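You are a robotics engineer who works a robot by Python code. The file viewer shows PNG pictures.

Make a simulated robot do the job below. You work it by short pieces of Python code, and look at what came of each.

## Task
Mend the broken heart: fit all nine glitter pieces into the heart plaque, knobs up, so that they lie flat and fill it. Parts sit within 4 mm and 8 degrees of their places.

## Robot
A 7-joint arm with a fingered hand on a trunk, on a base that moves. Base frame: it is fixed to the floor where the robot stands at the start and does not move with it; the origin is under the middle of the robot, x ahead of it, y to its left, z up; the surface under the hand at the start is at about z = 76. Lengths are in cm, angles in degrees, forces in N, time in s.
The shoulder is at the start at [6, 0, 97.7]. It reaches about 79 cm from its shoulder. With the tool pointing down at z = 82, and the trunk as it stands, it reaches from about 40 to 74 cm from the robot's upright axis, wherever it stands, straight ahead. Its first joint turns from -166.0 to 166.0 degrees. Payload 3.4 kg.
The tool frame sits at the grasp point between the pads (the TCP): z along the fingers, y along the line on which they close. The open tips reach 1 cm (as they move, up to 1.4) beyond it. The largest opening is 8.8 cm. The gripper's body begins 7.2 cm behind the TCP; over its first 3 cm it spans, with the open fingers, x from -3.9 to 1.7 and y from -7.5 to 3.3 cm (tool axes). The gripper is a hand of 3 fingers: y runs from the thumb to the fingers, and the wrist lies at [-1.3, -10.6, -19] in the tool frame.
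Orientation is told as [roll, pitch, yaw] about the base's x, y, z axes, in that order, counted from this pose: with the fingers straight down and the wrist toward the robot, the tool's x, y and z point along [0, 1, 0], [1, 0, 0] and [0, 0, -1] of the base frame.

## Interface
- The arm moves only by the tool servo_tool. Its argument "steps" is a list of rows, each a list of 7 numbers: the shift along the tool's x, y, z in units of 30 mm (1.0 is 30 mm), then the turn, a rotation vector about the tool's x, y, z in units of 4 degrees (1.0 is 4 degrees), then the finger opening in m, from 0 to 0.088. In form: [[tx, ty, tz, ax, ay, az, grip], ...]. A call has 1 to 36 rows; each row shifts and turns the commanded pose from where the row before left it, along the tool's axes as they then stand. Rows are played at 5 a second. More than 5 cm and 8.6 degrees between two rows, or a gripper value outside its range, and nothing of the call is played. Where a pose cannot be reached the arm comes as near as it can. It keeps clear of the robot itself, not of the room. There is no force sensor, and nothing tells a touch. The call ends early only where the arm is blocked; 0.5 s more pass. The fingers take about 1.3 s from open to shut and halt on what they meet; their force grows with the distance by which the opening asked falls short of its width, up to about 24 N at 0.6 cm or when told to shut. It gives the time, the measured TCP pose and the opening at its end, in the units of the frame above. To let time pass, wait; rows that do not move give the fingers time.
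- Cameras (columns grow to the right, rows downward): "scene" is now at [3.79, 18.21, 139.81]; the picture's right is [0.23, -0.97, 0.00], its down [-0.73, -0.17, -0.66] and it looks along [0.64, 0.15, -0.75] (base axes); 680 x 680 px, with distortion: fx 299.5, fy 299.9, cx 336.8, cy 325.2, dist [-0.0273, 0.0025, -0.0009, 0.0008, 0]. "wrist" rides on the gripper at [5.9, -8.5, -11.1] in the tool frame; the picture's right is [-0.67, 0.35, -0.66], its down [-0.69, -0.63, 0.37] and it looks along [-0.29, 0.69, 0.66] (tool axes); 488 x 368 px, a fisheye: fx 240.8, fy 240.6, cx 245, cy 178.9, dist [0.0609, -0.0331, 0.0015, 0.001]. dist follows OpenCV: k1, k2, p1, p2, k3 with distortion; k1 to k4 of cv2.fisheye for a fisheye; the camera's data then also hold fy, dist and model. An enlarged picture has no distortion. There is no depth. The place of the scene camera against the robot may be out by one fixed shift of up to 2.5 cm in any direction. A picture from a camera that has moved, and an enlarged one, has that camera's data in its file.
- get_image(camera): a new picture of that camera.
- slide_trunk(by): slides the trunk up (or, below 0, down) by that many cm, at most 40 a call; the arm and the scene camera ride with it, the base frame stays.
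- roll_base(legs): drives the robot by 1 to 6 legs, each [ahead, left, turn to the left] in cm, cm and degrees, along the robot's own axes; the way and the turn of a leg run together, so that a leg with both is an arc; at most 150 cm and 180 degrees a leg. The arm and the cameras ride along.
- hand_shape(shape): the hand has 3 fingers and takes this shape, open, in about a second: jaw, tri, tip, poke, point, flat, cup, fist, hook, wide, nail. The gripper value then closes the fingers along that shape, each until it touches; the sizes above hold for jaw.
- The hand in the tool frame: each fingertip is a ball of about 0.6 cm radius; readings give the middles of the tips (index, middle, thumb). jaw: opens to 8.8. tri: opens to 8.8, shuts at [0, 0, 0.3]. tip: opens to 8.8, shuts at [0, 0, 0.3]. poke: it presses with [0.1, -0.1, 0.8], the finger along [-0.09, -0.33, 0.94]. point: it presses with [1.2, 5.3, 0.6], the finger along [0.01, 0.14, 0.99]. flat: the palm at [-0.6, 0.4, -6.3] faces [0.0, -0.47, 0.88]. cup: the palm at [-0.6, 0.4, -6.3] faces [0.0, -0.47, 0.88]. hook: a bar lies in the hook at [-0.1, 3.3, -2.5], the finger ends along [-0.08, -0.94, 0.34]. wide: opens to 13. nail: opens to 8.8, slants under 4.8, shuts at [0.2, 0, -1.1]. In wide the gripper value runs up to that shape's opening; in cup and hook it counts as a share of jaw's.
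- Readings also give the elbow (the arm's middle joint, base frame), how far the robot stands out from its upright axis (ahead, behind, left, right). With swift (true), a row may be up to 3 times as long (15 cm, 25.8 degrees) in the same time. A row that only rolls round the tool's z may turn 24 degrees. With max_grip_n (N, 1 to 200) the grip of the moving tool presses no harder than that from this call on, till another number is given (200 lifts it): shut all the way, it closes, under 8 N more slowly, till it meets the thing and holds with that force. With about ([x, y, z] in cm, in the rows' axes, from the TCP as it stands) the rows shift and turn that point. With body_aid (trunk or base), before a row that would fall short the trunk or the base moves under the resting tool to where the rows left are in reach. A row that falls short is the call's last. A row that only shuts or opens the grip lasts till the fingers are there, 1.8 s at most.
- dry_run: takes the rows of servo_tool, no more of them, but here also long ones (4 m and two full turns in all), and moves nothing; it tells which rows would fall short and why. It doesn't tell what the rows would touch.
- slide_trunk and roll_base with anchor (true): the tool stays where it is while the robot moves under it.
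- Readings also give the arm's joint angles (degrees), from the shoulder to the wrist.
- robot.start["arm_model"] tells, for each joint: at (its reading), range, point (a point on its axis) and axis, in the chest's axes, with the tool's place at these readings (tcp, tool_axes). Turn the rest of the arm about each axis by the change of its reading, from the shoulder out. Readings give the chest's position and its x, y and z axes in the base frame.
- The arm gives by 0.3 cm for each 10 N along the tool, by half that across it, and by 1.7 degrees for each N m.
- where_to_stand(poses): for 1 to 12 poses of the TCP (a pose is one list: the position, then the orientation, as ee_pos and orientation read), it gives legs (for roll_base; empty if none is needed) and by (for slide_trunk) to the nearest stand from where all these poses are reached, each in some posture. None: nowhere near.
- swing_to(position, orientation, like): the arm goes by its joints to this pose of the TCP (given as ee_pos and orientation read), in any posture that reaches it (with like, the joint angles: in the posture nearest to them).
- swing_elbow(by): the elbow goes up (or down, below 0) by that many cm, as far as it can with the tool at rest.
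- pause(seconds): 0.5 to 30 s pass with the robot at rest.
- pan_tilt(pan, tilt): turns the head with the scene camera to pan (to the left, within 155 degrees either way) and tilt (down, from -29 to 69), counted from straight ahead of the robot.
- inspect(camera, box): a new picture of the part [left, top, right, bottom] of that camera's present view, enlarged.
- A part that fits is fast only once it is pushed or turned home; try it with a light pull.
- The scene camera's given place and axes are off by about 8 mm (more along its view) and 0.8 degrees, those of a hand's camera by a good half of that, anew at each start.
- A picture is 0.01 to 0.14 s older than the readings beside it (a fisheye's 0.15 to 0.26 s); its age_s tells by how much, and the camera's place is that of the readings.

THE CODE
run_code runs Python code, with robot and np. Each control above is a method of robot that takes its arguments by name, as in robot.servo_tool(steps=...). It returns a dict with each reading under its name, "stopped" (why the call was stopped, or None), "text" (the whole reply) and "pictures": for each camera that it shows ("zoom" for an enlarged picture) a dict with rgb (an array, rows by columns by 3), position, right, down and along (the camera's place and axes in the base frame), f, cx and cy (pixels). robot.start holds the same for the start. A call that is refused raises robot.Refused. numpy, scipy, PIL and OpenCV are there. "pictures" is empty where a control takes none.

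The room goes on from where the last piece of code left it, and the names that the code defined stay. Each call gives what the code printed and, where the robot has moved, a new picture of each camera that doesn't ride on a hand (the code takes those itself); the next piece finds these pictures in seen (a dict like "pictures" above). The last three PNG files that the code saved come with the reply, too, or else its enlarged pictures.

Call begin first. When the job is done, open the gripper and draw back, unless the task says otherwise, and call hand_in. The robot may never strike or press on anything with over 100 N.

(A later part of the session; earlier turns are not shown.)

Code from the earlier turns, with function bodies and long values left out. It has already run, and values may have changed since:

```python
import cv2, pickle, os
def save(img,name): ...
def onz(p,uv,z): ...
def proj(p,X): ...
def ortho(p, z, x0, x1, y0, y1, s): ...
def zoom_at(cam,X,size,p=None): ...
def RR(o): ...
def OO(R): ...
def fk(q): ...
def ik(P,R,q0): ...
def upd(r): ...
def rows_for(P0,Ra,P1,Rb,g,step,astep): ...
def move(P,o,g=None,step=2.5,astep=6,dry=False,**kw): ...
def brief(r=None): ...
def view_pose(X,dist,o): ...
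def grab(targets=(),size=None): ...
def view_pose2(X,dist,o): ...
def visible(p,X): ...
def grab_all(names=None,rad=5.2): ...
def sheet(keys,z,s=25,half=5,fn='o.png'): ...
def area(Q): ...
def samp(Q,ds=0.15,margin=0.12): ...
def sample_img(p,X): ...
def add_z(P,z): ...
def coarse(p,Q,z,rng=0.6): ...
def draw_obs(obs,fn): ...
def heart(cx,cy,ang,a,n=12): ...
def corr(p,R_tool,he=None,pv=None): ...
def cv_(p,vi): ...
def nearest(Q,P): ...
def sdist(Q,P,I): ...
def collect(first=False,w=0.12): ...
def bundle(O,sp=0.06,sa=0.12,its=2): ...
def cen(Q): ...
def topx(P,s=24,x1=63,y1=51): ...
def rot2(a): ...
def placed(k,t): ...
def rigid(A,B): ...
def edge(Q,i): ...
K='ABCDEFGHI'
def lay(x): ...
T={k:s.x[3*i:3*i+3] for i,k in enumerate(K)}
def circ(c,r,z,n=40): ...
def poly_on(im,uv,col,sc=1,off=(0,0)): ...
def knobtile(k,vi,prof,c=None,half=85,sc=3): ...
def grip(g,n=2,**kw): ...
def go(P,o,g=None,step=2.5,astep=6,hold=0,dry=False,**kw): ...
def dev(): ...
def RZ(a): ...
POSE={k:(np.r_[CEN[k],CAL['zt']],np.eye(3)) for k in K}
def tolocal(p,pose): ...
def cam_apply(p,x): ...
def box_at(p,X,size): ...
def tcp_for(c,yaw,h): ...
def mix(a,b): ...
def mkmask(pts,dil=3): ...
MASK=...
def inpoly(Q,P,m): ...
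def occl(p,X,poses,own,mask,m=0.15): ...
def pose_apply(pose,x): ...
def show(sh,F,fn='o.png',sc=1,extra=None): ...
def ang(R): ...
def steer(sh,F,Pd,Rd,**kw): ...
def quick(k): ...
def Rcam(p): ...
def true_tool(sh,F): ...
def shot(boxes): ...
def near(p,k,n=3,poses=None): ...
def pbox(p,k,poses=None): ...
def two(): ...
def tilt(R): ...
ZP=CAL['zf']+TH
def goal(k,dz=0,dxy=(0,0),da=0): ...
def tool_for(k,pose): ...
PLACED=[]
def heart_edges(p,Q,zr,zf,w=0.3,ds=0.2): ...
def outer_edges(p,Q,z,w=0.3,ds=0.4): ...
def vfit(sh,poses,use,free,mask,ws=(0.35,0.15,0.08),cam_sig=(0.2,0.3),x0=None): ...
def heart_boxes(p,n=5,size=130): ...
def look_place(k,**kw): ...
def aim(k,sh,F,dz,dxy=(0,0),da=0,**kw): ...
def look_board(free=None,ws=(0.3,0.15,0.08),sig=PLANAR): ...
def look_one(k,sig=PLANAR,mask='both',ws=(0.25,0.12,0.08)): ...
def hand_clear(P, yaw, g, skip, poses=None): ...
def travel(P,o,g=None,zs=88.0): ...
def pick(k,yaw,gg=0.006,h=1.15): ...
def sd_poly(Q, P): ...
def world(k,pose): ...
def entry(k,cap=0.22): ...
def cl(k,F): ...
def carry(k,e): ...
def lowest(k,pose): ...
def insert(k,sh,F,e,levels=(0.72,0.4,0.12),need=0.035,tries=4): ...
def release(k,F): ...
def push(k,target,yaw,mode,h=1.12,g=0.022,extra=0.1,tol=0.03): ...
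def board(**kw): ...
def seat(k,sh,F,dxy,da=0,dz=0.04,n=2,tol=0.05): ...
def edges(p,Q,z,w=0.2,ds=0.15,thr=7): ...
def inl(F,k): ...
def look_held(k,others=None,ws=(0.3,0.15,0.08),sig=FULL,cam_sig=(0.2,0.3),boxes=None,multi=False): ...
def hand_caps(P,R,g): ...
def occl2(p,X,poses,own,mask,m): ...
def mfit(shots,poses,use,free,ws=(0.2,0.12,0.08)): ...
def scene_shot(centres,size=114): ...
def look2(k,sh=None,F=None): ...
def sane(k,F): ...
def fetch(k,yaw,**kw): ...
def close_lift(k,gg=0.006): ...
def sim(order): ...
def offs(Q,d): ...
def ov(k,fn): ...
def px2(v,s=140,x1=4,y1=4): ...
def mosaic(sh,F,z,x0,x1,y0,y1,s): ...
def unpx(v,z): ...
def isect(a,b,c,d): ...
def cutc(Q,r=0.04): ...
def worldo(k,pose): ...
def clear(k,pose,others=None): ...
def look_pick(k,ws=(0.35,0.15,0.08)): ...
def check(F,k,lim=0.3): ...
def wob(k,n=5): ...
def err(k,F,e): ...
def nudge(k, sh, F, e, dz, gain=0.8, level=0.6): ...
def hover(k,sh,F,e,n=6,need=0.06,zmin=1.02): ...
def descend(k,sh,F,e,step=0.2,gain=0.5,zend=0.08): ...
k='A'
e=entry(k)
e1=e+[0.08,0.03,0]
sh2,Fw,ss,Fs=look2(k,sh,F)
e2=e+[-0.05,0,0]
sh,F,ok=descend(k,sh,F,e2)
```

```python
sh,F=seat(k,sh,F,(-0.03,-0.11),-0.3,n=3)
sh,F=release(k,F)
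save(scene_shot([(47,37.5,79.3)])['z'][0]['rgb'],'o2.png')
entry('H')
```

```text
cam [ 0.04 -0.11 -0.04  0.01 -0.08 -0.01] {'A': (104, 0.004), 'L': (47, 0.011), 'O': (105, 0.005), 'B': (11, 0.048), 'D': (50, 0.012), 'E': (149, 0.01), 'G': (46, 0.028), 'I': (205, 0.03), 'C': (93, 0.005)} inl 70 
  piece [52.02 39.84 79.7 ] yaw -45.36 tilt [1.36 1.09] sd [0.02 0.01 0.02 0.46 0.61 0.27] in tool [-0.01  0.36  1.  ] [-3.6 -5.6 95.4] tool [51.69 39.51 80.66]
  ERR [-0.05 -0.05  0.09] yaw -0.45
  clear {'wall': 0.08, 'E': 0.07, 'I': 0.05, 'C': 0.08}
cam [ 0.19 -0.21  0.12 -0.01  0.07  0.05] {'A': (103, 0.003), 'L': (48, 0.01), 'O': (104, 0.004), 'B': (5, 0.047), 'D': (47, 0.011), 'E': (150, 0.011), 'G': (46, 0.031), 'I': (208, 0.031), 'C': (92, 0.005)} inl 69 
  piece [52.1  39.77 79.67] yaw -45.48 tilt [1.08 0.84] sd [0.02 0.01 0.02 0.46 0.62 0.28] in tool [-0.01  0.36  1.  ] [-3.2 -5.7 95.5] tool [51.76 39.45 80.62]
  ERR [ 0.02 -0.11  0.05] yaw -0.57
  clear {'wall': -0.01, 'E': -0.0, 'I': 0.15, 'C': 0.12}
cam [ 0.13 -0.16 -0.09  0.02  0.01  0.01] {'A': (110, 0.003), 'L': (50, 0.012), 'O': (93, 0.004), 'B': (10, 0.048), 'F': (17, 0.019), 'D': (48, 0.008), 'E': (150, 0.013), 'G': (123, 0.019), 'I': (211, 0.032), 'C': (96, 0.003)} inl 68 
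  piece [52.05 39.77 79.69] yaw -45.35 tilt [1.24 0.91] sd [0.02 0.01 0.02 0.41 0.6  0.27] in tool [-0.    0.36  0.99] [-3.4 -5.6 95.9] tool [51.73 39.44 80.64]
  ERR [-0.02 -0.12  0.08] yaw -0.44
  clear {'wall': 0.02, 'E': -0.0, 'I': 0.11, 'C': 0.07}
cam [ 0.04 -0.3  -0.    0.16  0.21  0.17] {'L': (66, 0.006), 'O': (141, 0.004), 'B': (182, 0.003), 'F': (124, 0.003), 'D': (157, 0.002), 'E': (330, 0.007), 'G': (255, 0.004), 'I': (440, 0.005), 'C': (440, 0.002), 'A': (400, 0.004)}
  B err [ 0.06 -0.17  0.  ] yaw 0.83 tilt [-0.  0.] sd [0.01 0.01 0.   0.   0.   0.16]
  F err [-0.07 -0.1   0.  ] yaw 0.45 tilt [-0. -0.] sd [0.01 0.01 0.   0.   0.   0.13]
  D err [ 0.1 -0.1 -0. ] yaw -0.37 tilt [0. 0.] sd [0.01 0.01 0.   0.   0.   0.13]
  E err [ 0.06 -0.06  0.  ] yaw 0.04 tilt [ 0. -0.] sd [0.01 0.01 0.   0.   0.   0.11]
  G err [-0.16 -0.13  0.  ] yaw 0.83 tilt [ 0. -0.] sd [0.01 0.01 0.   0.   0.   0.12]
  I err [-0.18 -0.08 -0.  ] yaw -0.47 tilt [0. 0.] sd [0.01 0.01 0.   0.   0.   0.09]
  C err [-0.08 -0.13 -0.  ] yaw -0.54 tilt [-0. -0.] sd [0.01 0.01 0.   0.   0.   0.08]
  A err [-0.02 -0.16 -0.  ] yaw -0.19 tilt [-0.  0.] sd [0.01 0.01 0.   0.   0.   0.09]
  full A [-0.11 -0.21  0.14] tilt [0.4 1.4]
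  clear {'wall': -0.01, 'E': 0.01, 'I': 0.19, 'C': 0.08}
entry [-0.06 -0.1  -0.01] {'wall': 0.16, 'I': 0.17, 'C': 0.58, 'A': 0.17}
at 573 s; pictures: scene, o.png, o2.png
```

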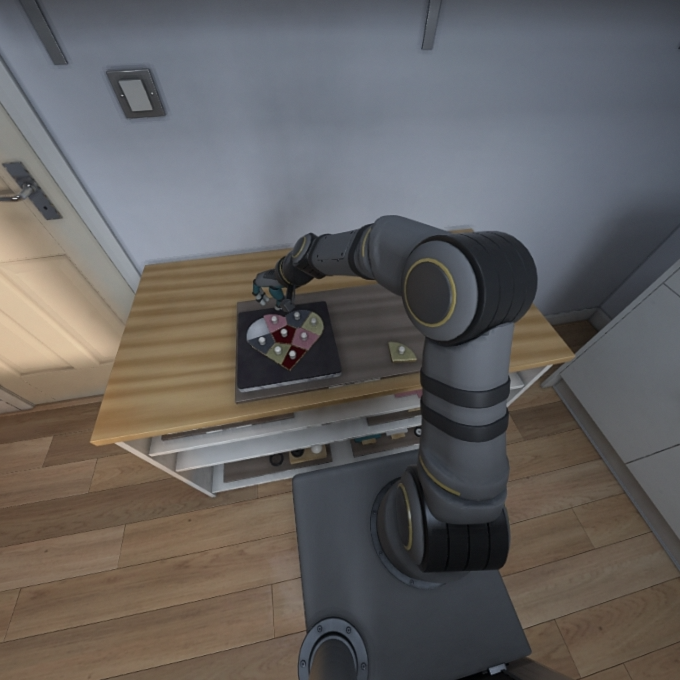

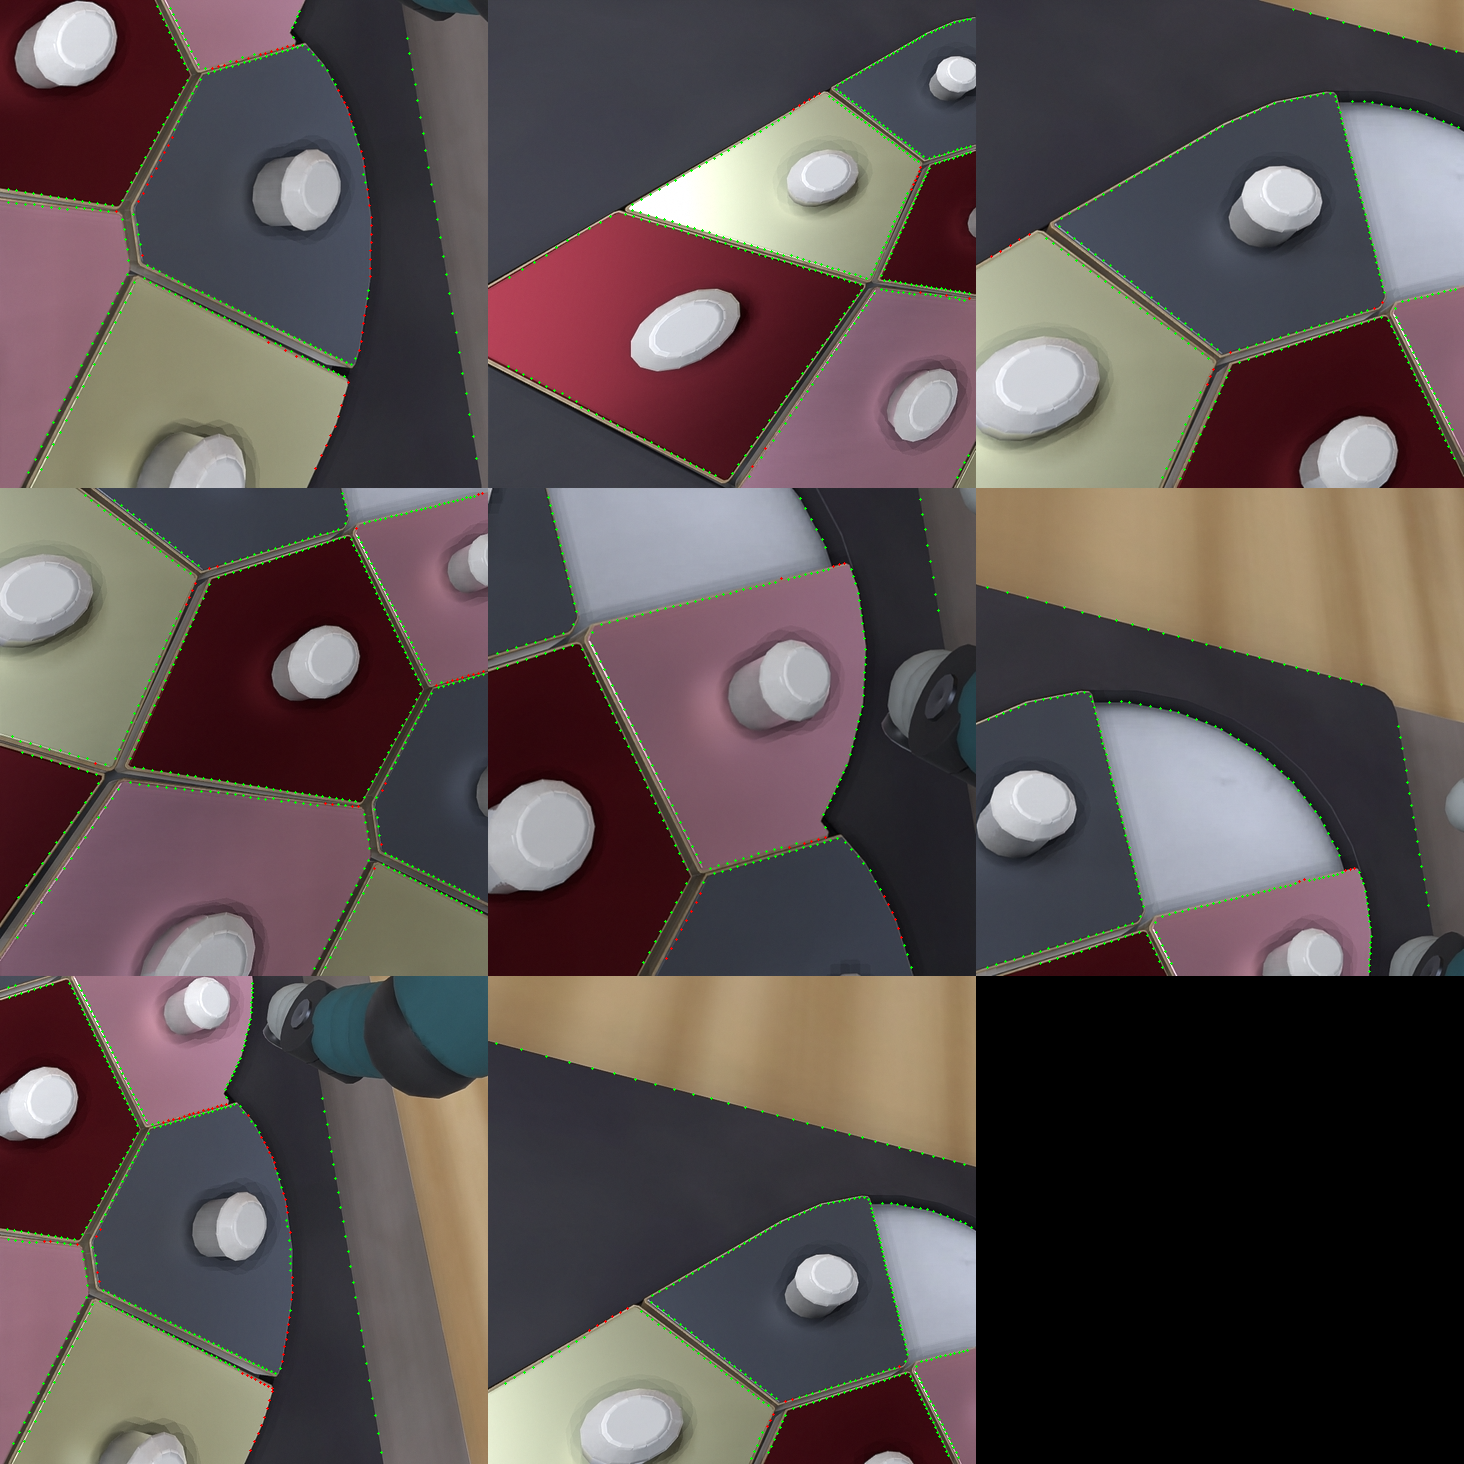

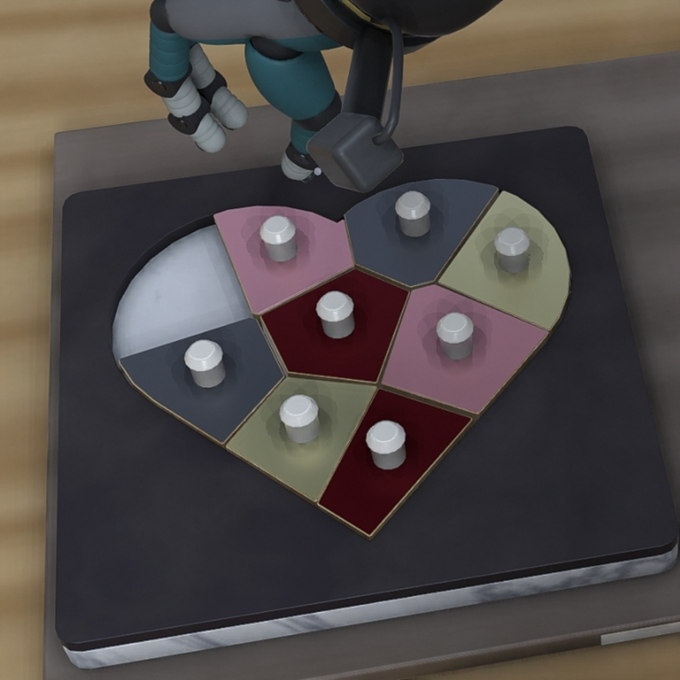

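```python
k='H'
for j in PLACED: POSE[j]=(POSE[j][0]+[0,0.04,0],POSE[j][1])
sh,F=pick(k,-40);sane(k,F)
e=entry(k);e1=e+[0.02,0.04,0]
sh,F=carry(k,e1);sane(k,F)
aim(k,sh,F,1.5,e1[:2],e1[2]);sh,F=look_place(k);sane(k,F)
sh,F=nudge(k,sh,F,e1,-0.3);show(sh,F)
sh2,Fw,ss,Fs=look2(k,sh,F);show(ss,Fs,'o1.png')
```

```text
clear 9
cam [-0.    0.    0.06 -0.06 -0.05 -0.  ] pc [ 0.09 -0.07  0.17] {'H': (94, 0.003)} knob in tool [0.09 0.4  5.62] true-cmd [ 0.06 -0.04  0.15]
cam [ 0.   -0.   -0.05  0.04  0.02  0.  ] pc [-0.18  0.06  0.54] {'H': (83, 0.008)} knob in tool [-0.02  0.3   3.06] true-cmd [-0.16  0.05  0.21]
cam [ 0.    0.    0.06 -0.08 -0.05  0.  ] pc [-0.02 -0.1   0.5 ] {'H': (57, 0.008)} knob in tool [-0.06  0.18  1.27] true-cmd [-0.09 -0.05  0.18]
1.29 [[0.7, 1.03, 0.21], [-0.65, 1.07, 0.34], [0.0, -0.91, 0.15]]
cam [ 0.01 -0.04 -0.06  0.   -0.   -0.  ] {'H': (80, 0.006)} inl 64 
  piece [38.34 11.34 78.51] yaw -3.33 tilt [3.28 3.73] sd [0.18 0.17 0.18 0.68 0.91 0.43] in tool [0.06 0.23 0.79] [ -0.3  -4.5 -36.2] tool [38.13 11.44 79.3 ]
cam [-0.02  0.05  0.09 -0.01  0.01  0.  ] {'H': (82, 0.002)} inl 77 
  piece [38.37 11.29 79.62] yaw -4.00 tilt [4.16 1.41] sd [0.18 0.17 0.18 0.67 0.79 0.41] in tool [-0.03  0.37  1.08] [ -2.5  -3.4 -35.5] tool [38.11 11.55 80.71]
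1.28 [[0.7, 1.03, 0.21], [-0.65, 1.07, 0.34], [0.13, -0.77, 0.08]]
entry [-0.06 -0.08  0.11] {'wall': 0.15, 'I': 0.16, 'C': 0.56, 'A': 0.15}
tool ori [-2.5 -3.4 75. ] hand clear 1.15
cam [ 0.11 -0.14  0.14 -0.21 -0.01  0.19] {'H': (158, 0.001), 'L': (9, 0.01), 'O': (99, 0.005), 'F': (7, 0.022), 'E': (46, 0.011), 'G': (72, 0.005), 'I': (238, 0.008), 'C': (108, 0.003), 'A': (189, 0.005)} inl 79 
  piece [50.63 44.02 83.18] yaw 114.68 tilt [-0.9   1.65] sd [0.02 0.01 0.03 0.32 0.54 0.22] in tool [-0.03  0.35  1.06] [ -4.2  -4.4 -39.4] tool [50.44 43.64 84.22]
  ERR [-0.22 -0.23  3.57] yaw 4.26
cam [ 0.2  -0.17  0.19 -0.14  0.08  0.09] {'H': (156, 0.002), 'O': (103, 0.005), 'E': (40, 0.006), 'G': (51, 0.005), 'I': (218, 0.007), 'C': (82, 0.004), 'A': (173, 0.004)} inl 81 
  piece [50.78 44.21 81.14] yaw 110.07 tilt [-1.3   1.79] sd [0.02 0.01 0.03 0.31 0.45 0.22] in tool [0.01 0.34 1.02] [ -5.4  -5.9 -38.3] tool [50.59 43.85 82.13]
  ERR [-0.06 -0.03  1.52] yaw -0.35
d [-0.02 -0.05  1.28] yaw 0.2 tilt [-0.3  0.2] hand [-0.    0.3   1.01] [ -5.1  -5.4 -38.9] inl 82 {'wall': 0.14, 'I': 0.16, 'C': 0.55, 'A': 0.14}
  2cam [ 0.3  -0.2   0.39 -0.07  0.35  0.31] {'L': (2, 0.023), 'O': (62, 0.011), 'H': (61, 0.007), 'B': (128, 0.029), 'F': (118, 0.006), 'D': (121, 0.022), 'E': (74, 0.007), 'G': (101, 0.04), 'I': (92, 0.017), 'C': (69, 0.01), 'A': (3, 0.018)} 
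  ERR [-0.04 -0.07  1.26] yaw 0.26 tilt [-0.2 -0.1] in tool [-0.01  0.32  1.02]
  clear {'wall': 0.12, 'I': 0.18, 'C': 0.58, 'A': 0.15}
at 599 s; pictures: scene, o2.png, o.png, o1.png
```

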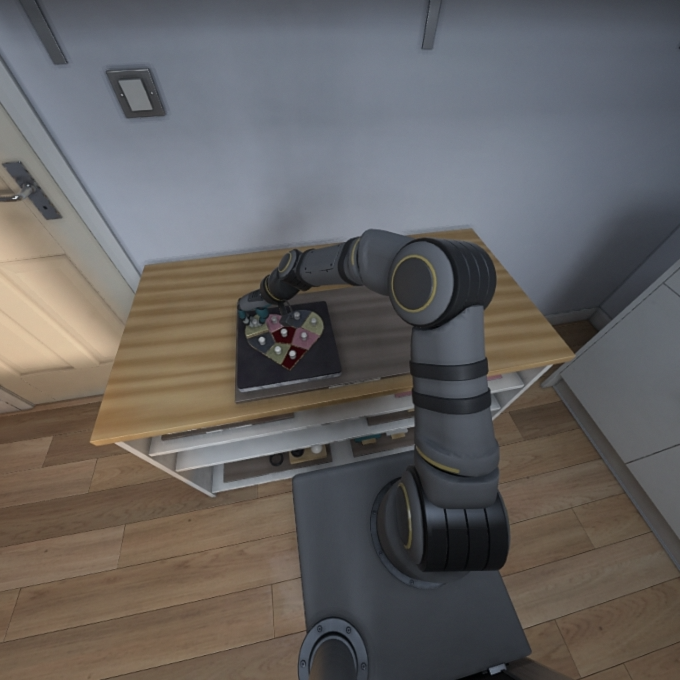

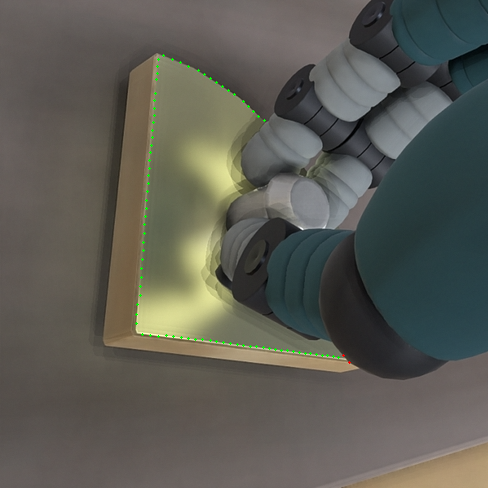

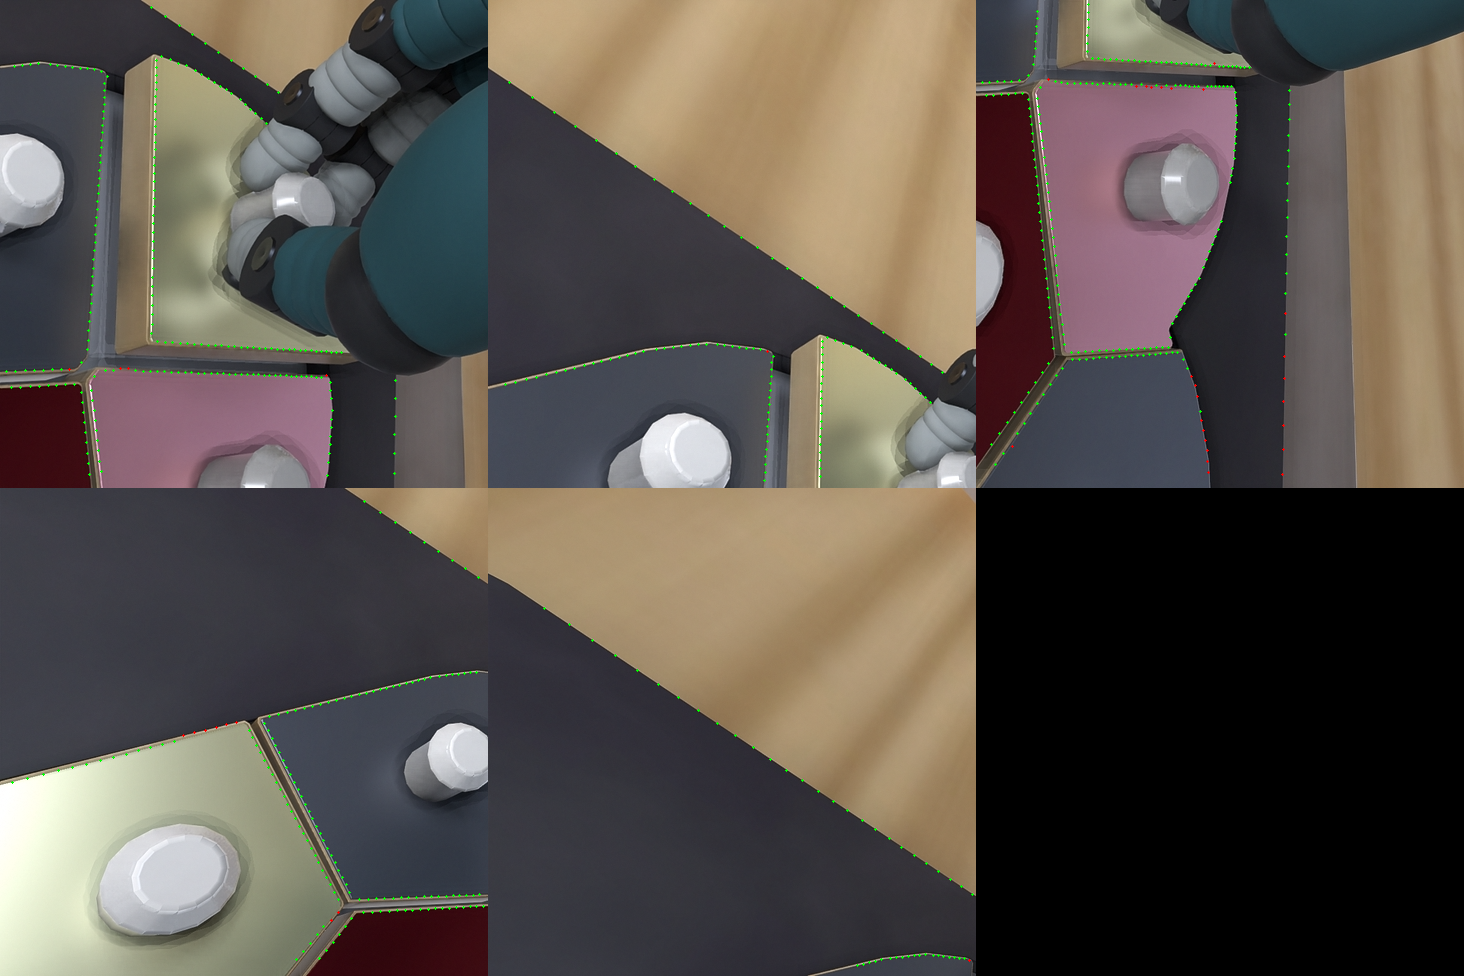

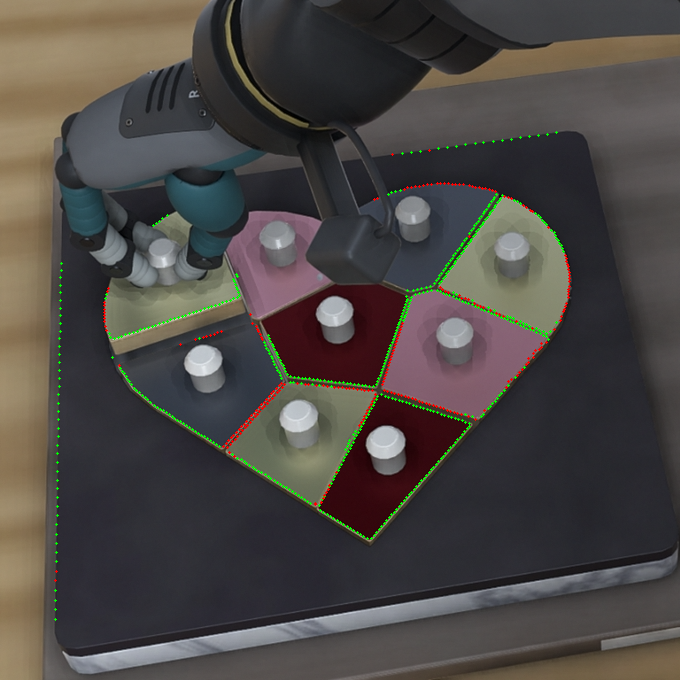

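```python
sh,F=hover(k,sh,F,e1,n=6,need=0.08)
sh,F,ok=descend(k,sh,F,e,gain=0.7);print(ok)
if ok:
    sh,F=seat(k,sh,F,(-0.02,-0.02),0,n=2)
    sh,F=release(k,F)
else: show(sh,F)
save(scene_shot([(47,37.5,79.3)])['z'][0]['rgb'],'o2.png')
```

```text
d [-0.04 -0.09  1.13] yaw 0.2 tilt [-0.3  0.2] hand [0.  0.3 1. ] [ -5.   -5.4 -38.9] inl 82 {'wall': 0.18, 'I': 0.12, 'C': 0.5, 'A': 0.1}
d [-0.03  0.01  0.97] yaw 0.2 tilt [-0.3  0.2] hand [0.  0.3 1. ] [ -5.   -5.4 -38.9] inl 82 {'wall': 0.14, 'I': 0.13, 'C': 0.56, 'A': 0.16}
d [0.04 0.05 0.69] yaw 0.1 tilt [-0.3  0.1] hand [-0.    0.31  1.01] [ -5.   -5.4 -38.9] inl 82 {'wall': 0.1, 'I': 0.21, 'A': 0.19}
d [ 0.02 -0.01  0.55] yaw 2.7 tilt [-1.   0.8] hand [-0.01  0.29  0.97] [ -5.4  -6.3 -41.4] inl 79 {'wall': 0.05, 'I': 0.04, 'C': 0.56, 'A': 0.03}
d [-0.1   0.01  0.29] yaw 0.2 tilt [1.2 0.3] hand [0.   0.29 1.  ] [ -5.6  -4.4 -40.7] inl 81 {'wall': 0.12, 'I': 0.06, 'C': 0.53, 'A': 0.18}
d [0.03 0.04 0.13] yaw 0.2 tilt [1.2 0.3] hand [-0.   0.3  1. ] [ -5.7  -4.4 -40.8] inl 80 {'wall': 0.11, 'I': 0.19, 'A': 0.18}
d [0.03 0.04 0.13] yaw 0.2 tilt [1.2 0.3] hand [-0.   0.3  1. ] [ -5.7  -4.4 -40.8] inl 80 {'wall': 0.11, 'I': 0.19, 'A': 0.18}
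d [0.01 0.01 0.08] yaw 0.2 tilt [1.  0.5] hand [-0.   0.3  1. ] [ -5.7  -4.8 -40.8] inl 80 {'wall': 0.13, 'I': 0.16, 'C': 0.57, 'A': 0.16}
True
cam [-0.01 -0.19  0.18 -0.19  0.09  0.1 ] {'H': (147, 0.002), 'O': (91, 0.005), 'E': (39, 0.009), 'G': (50, 0.005), 'I': (184, 0.008), 'C': (81, 0.003), 'A': (163, 0.007)} inl 80 
  piece [50.77 44.16 79.65] yaw 110.83 tilt [0.36 0.66] sd [0.02 0.01 0.03 0.3  0.46 0.22] in tool [-0.01  0.3   1.01] [ -5.7  -5.4 -40.9] tool [50.54 43.82 80.62]
  ERR [-0.08 -0.08  0.03] yaw 0.41
  clear {'wall': 0.15, 'I': 0.13, 'C': 0.55, 'A': 0.14}
cam [ 0.18 -0.19  0.16 -0.18  0.17  0.11] {'H': (148, 0.002), 'O': (93, 0.005), 'E': (40, 0.011), 'G': (49, 0.005), 'I': (187, 0.008), 'C': (83, 0.003), 'A': (163, 0.007)} inl 80 
  piece [50.83 44.2  79.64] yaw 110.24 tilt [0.15 0.63] sd [0.02 0.01 0.03 0.3  0.46 0.22] in tool [0.01 0.29 0.99] [ -5.6  -5.5 -40.8] tool [50.63 43.87 80.6 ]
  ERR [-0.01 -0.04  0.03] yaw -0.17
  clear {'wall': 0.1, 'I': 0.23, 'A': 0.17}
cam [ 0.08 -0.19  0.05 -0.05  0.21  0.12] {'O': (167, 0.003), 'B': (188, 0.01), 'F': (134, 0.005), 'D': (115, 0.002), 'E': (271, 0.007), 'G': (272, 0.007), 'I': (606, 0.011), 'C': (497, 0.003), 'A': (588, 0.009), 'H': (591, 0.01)}
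  B err [ 0.06 -0.12  0.  ] yaw 1.04 tilt [-0.  0.] sd [0.01 0.01 0.   0.   0.   0.14]
  F err [-0.08 -0.05  0.  ] yaw 0.35 tilt [-0. -0.] sd [0.01 0.01 0.   0.   0.   0.13]
  D err [ 0.1  -0.06 -0.  ] yaw -0.47 tilt [0. 0.] sd [0.01 0.01 0.   0.   0.   0.13]
  E err [ 0.06 -0.02  0.  ] yaw -0.01 tilt [ 0. -0.] sd [0.01 0.01 0.   0.   0.   0.13]
  G err [-0.17 -0.09  0.  ] yaw 0.49 tilt [ 0. -0.] sd [0.01 0.01 0.   0.   0.   0.12]
  I err [-0.19 -0.05 -0.  ] yaw -0.61 tilt [-0.  0.] sd [0.01 0.01 0.   0.   0.   0.08]
  C err [-0.08 -0.09 -0.  ] yaw -0.57 tilt [-0. -0.] sd [0.01 0.01 0.   0.   0.   0.08]
  A err [-0.03 -0.11 -0.  ] yaw 0.20 tilt [-0.  0.] sd [0.01 0.01 0.   0.   0.   0.08]
  H err [ 0.03 -0.08  0.  ] yaw -0.28 tilt [ 0. -0.] sd [0.01 0.01 0.   0.   0.   0.07]
  full H [-0.04 -0.14  0.14] tilt [0.9 0.9]
  clear {'wall': 0.07, 'I': 0.28, 'A': 0.08}
at 615 s; pictures: scene, o.png, o2.png
```

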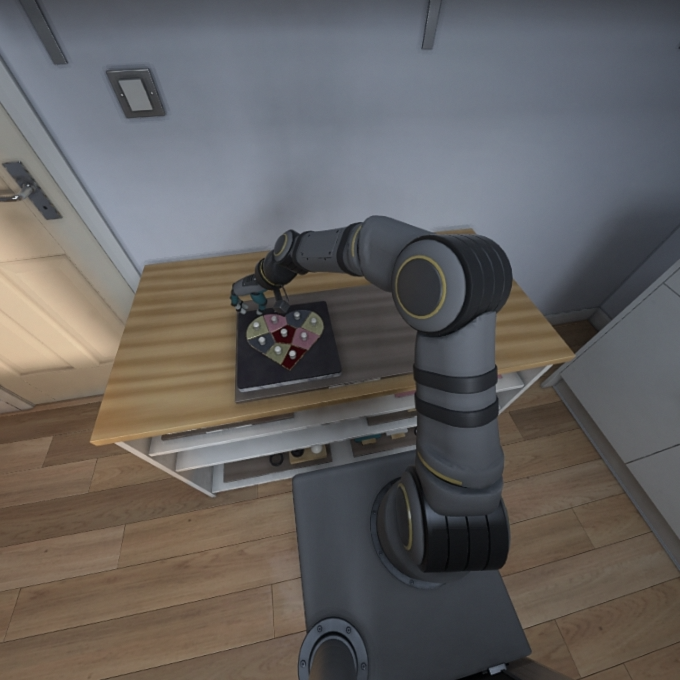

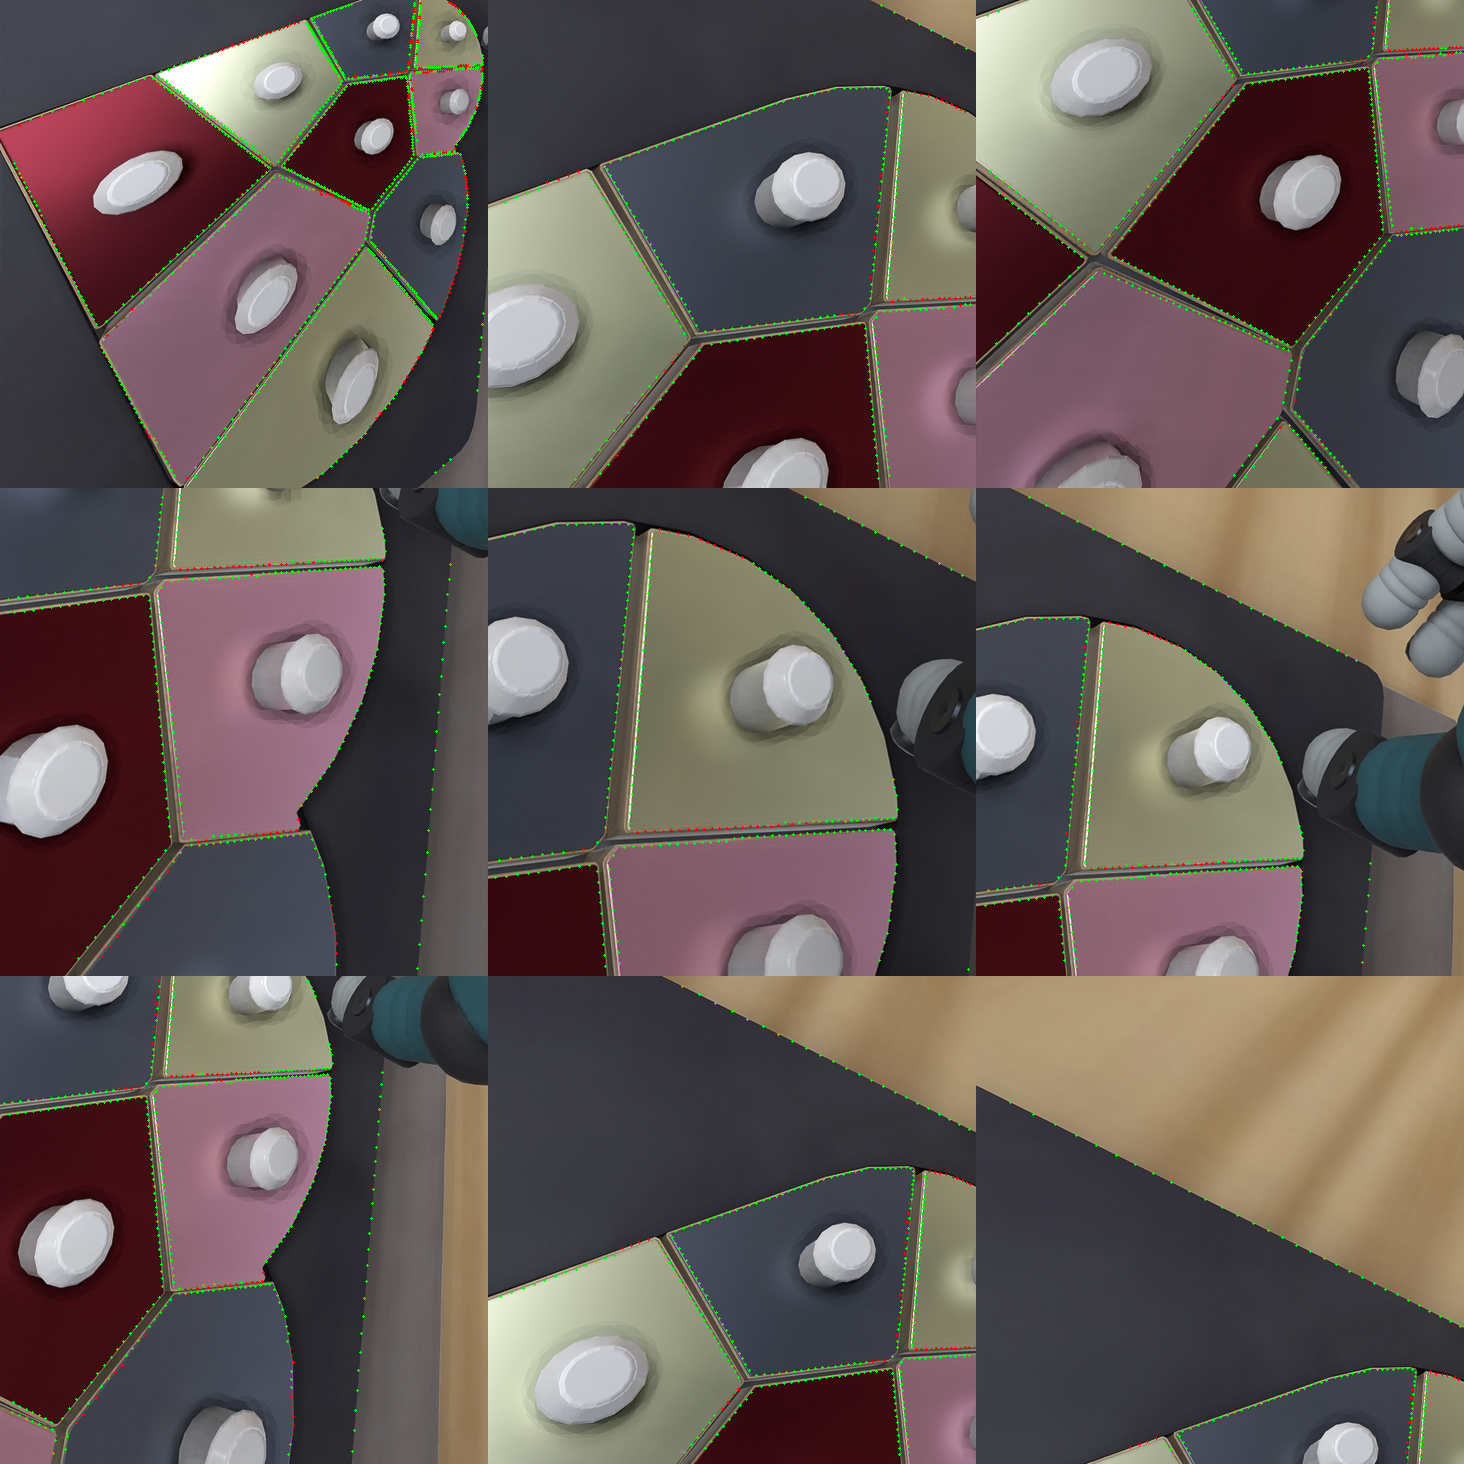

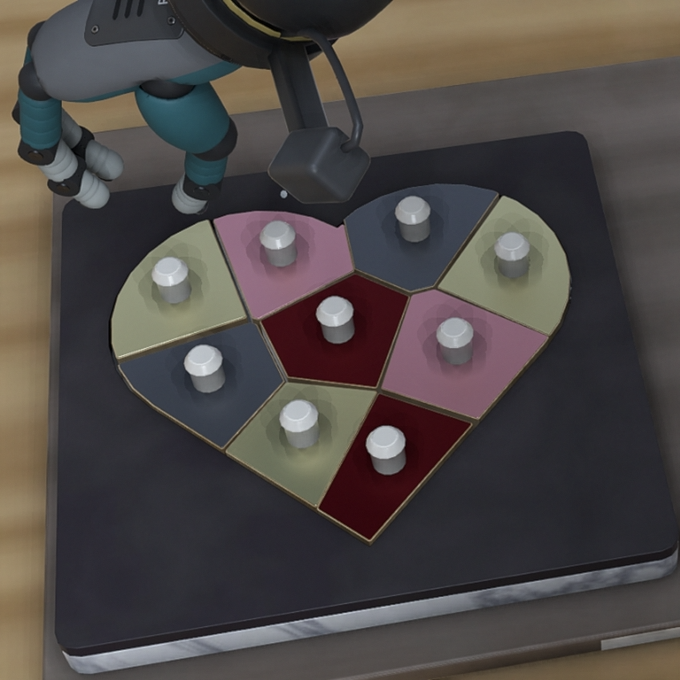

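```python
shots=[]
for X,o in (((47,37.5),[8,20,30]),((45,35),[0,0,-25]),((48,39),[0,0,80]),((49,36),[10,22,-10])):
    P=view_pose2((*X,79.6),26,o);P[2]=max(P[2],88.5)
    travel(P,o,zs=89)
    def bx(p):
        B=[pbox(p,j) for j in K if 45<proj(p,POSE[j][0])[0][0]<260 and 30<proj(p,POSE[j][0])[0][1]<340]
        return B+heart_boxes(p,n=5)
    sh=shot(bx);F=vfit(sh,POSE,['O']+list(K),{},MASK['open'])
    shots.append(dict(p=cam_apply(sh['p'],F['cam']),z=[cam_apply(z_,F['cam']) for z_ in sh['z']],mask=MASK['open'],sig=(0.15,0.25)))
Fm=mfit(shots,POSE,['O']+list(K),{j:[.3,.3,.3,4,4,4] for j in K},ws=(0.2,0.1))
for j in K:
    c,R=Fm[0]['poses'][j];d=c-goal(j)[0]
    print(j,'off mm',(d*10).round(1),'|xy| %.1f'%(10*np.hypot(*d[:2])),'yaw %.1f'%((ang(R)-T[j][2]+180)%360-180),'tilt',tilt(R).round(1))
im=None
for z0 in shots[0]['z']:
    a=ortho(cam_apply(z0,Fm[0]['cam']),ZP,35,58,26,49,45);m=cv2.erode((a.sum(-1)>0).astype(np.uint8),np.ones((7,7)))>0
    if im is None: im=ortho(cam_apply(shots[0]['p'],Fm[0]['cam']),ZP,35,58,26,49,45).copy()
    im[m]=a[m]
save(im,'o.png')
```

```text
A off mm [-0.2 -1.1 -0.1] |xy| 1.2 yaw -0.2 tilt [0.  0.3]
B off mm [ 0.4 -0.8 -0.3] |xy| 0.9 yaw 0.4 tilt [-0.5 -0. ]
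C off mm [-0.7 -0.6 -0.5] |xy| 1.0 yaw -0.7 tilt [-0.2 -0.2]
D off mm [ 0.6 -0.7 -0.3] |xy| 0.9 yaw -0.4 tilt [0.5 0.1]
E off mm [ 0.7 -0.2 -0.1] |xy| 0.7 yaw -0.3 tilt [-0.5 -1. ]
F off mm [-0.9 -0.2 -0.7] |xy| 0.9 yaw 0.3 tilt [-0.3 -0.7]
G off mm [-1.5 -0.8  0.1] |xy| 1.7 yaw 0.4 tilt [ 1.  -0.9]
H off mm [ 0.4 -1.   0.2] |xy| 1.0 yaw -0.3 tilt [ 0.8 -0.2]
I off mm [-1.8 -0.1 -0.7] |xy| 1.8 yaw -0.7 tilt [-0.3 -0.5]
at 632 s; pictures: scene, o.png
```

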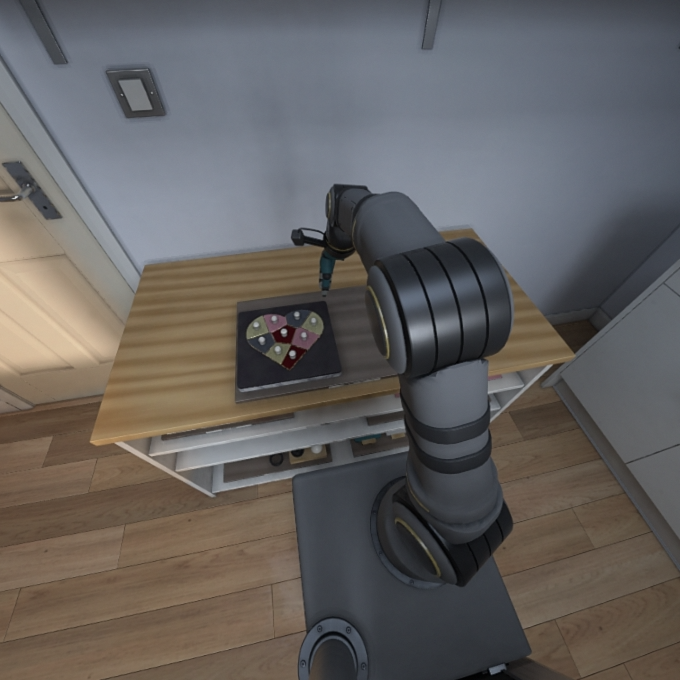

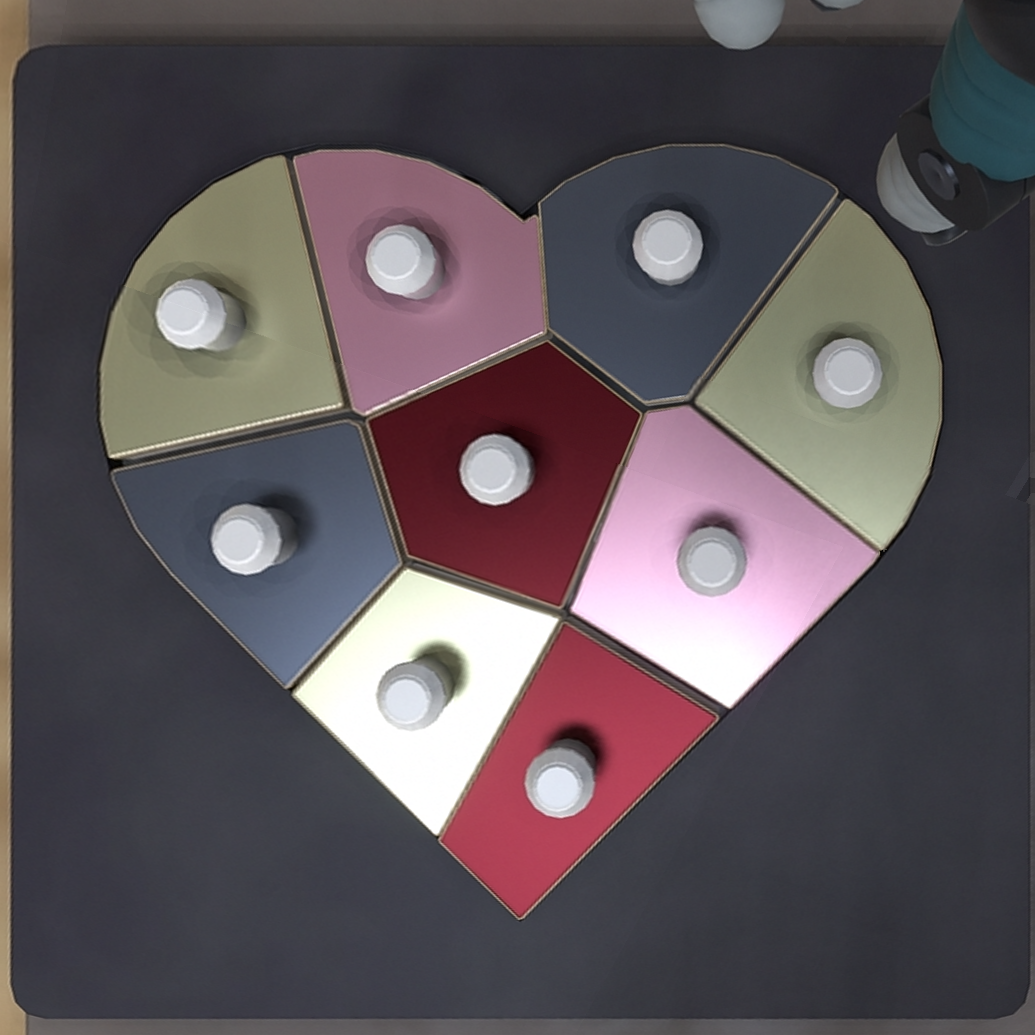

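```python
go([44,12,103],[0,0,0],step=2);r=grip(0.088);robot.pause(seconds=2);brief()
save(scene_shot([(47,35,79.3)],130)['z'][0]['rgb'],'o.png')
```

```text
635.8 [43.81, 12.0, 103.12] [-0.4, -0.4, 0.2] 8.61 [-18.0, -10.3, -32.3, 108.2, 5.2, 44.4, -18.4] None
at 638 s; pictures: scene, o.png
```

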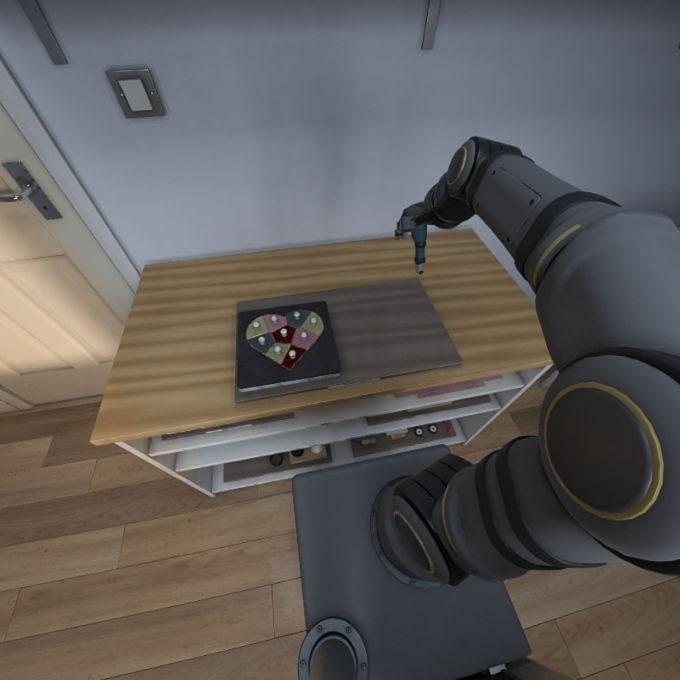

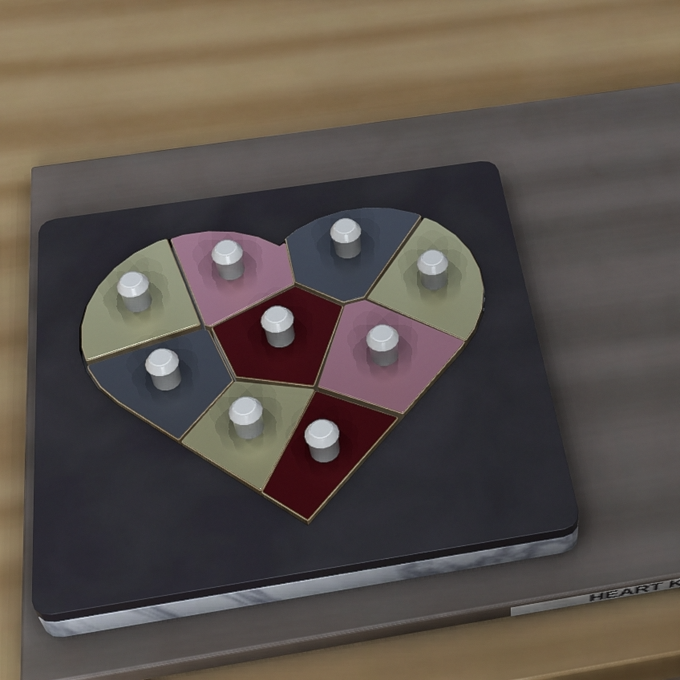

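Request:
hand_in()

```text
Handed in.
```

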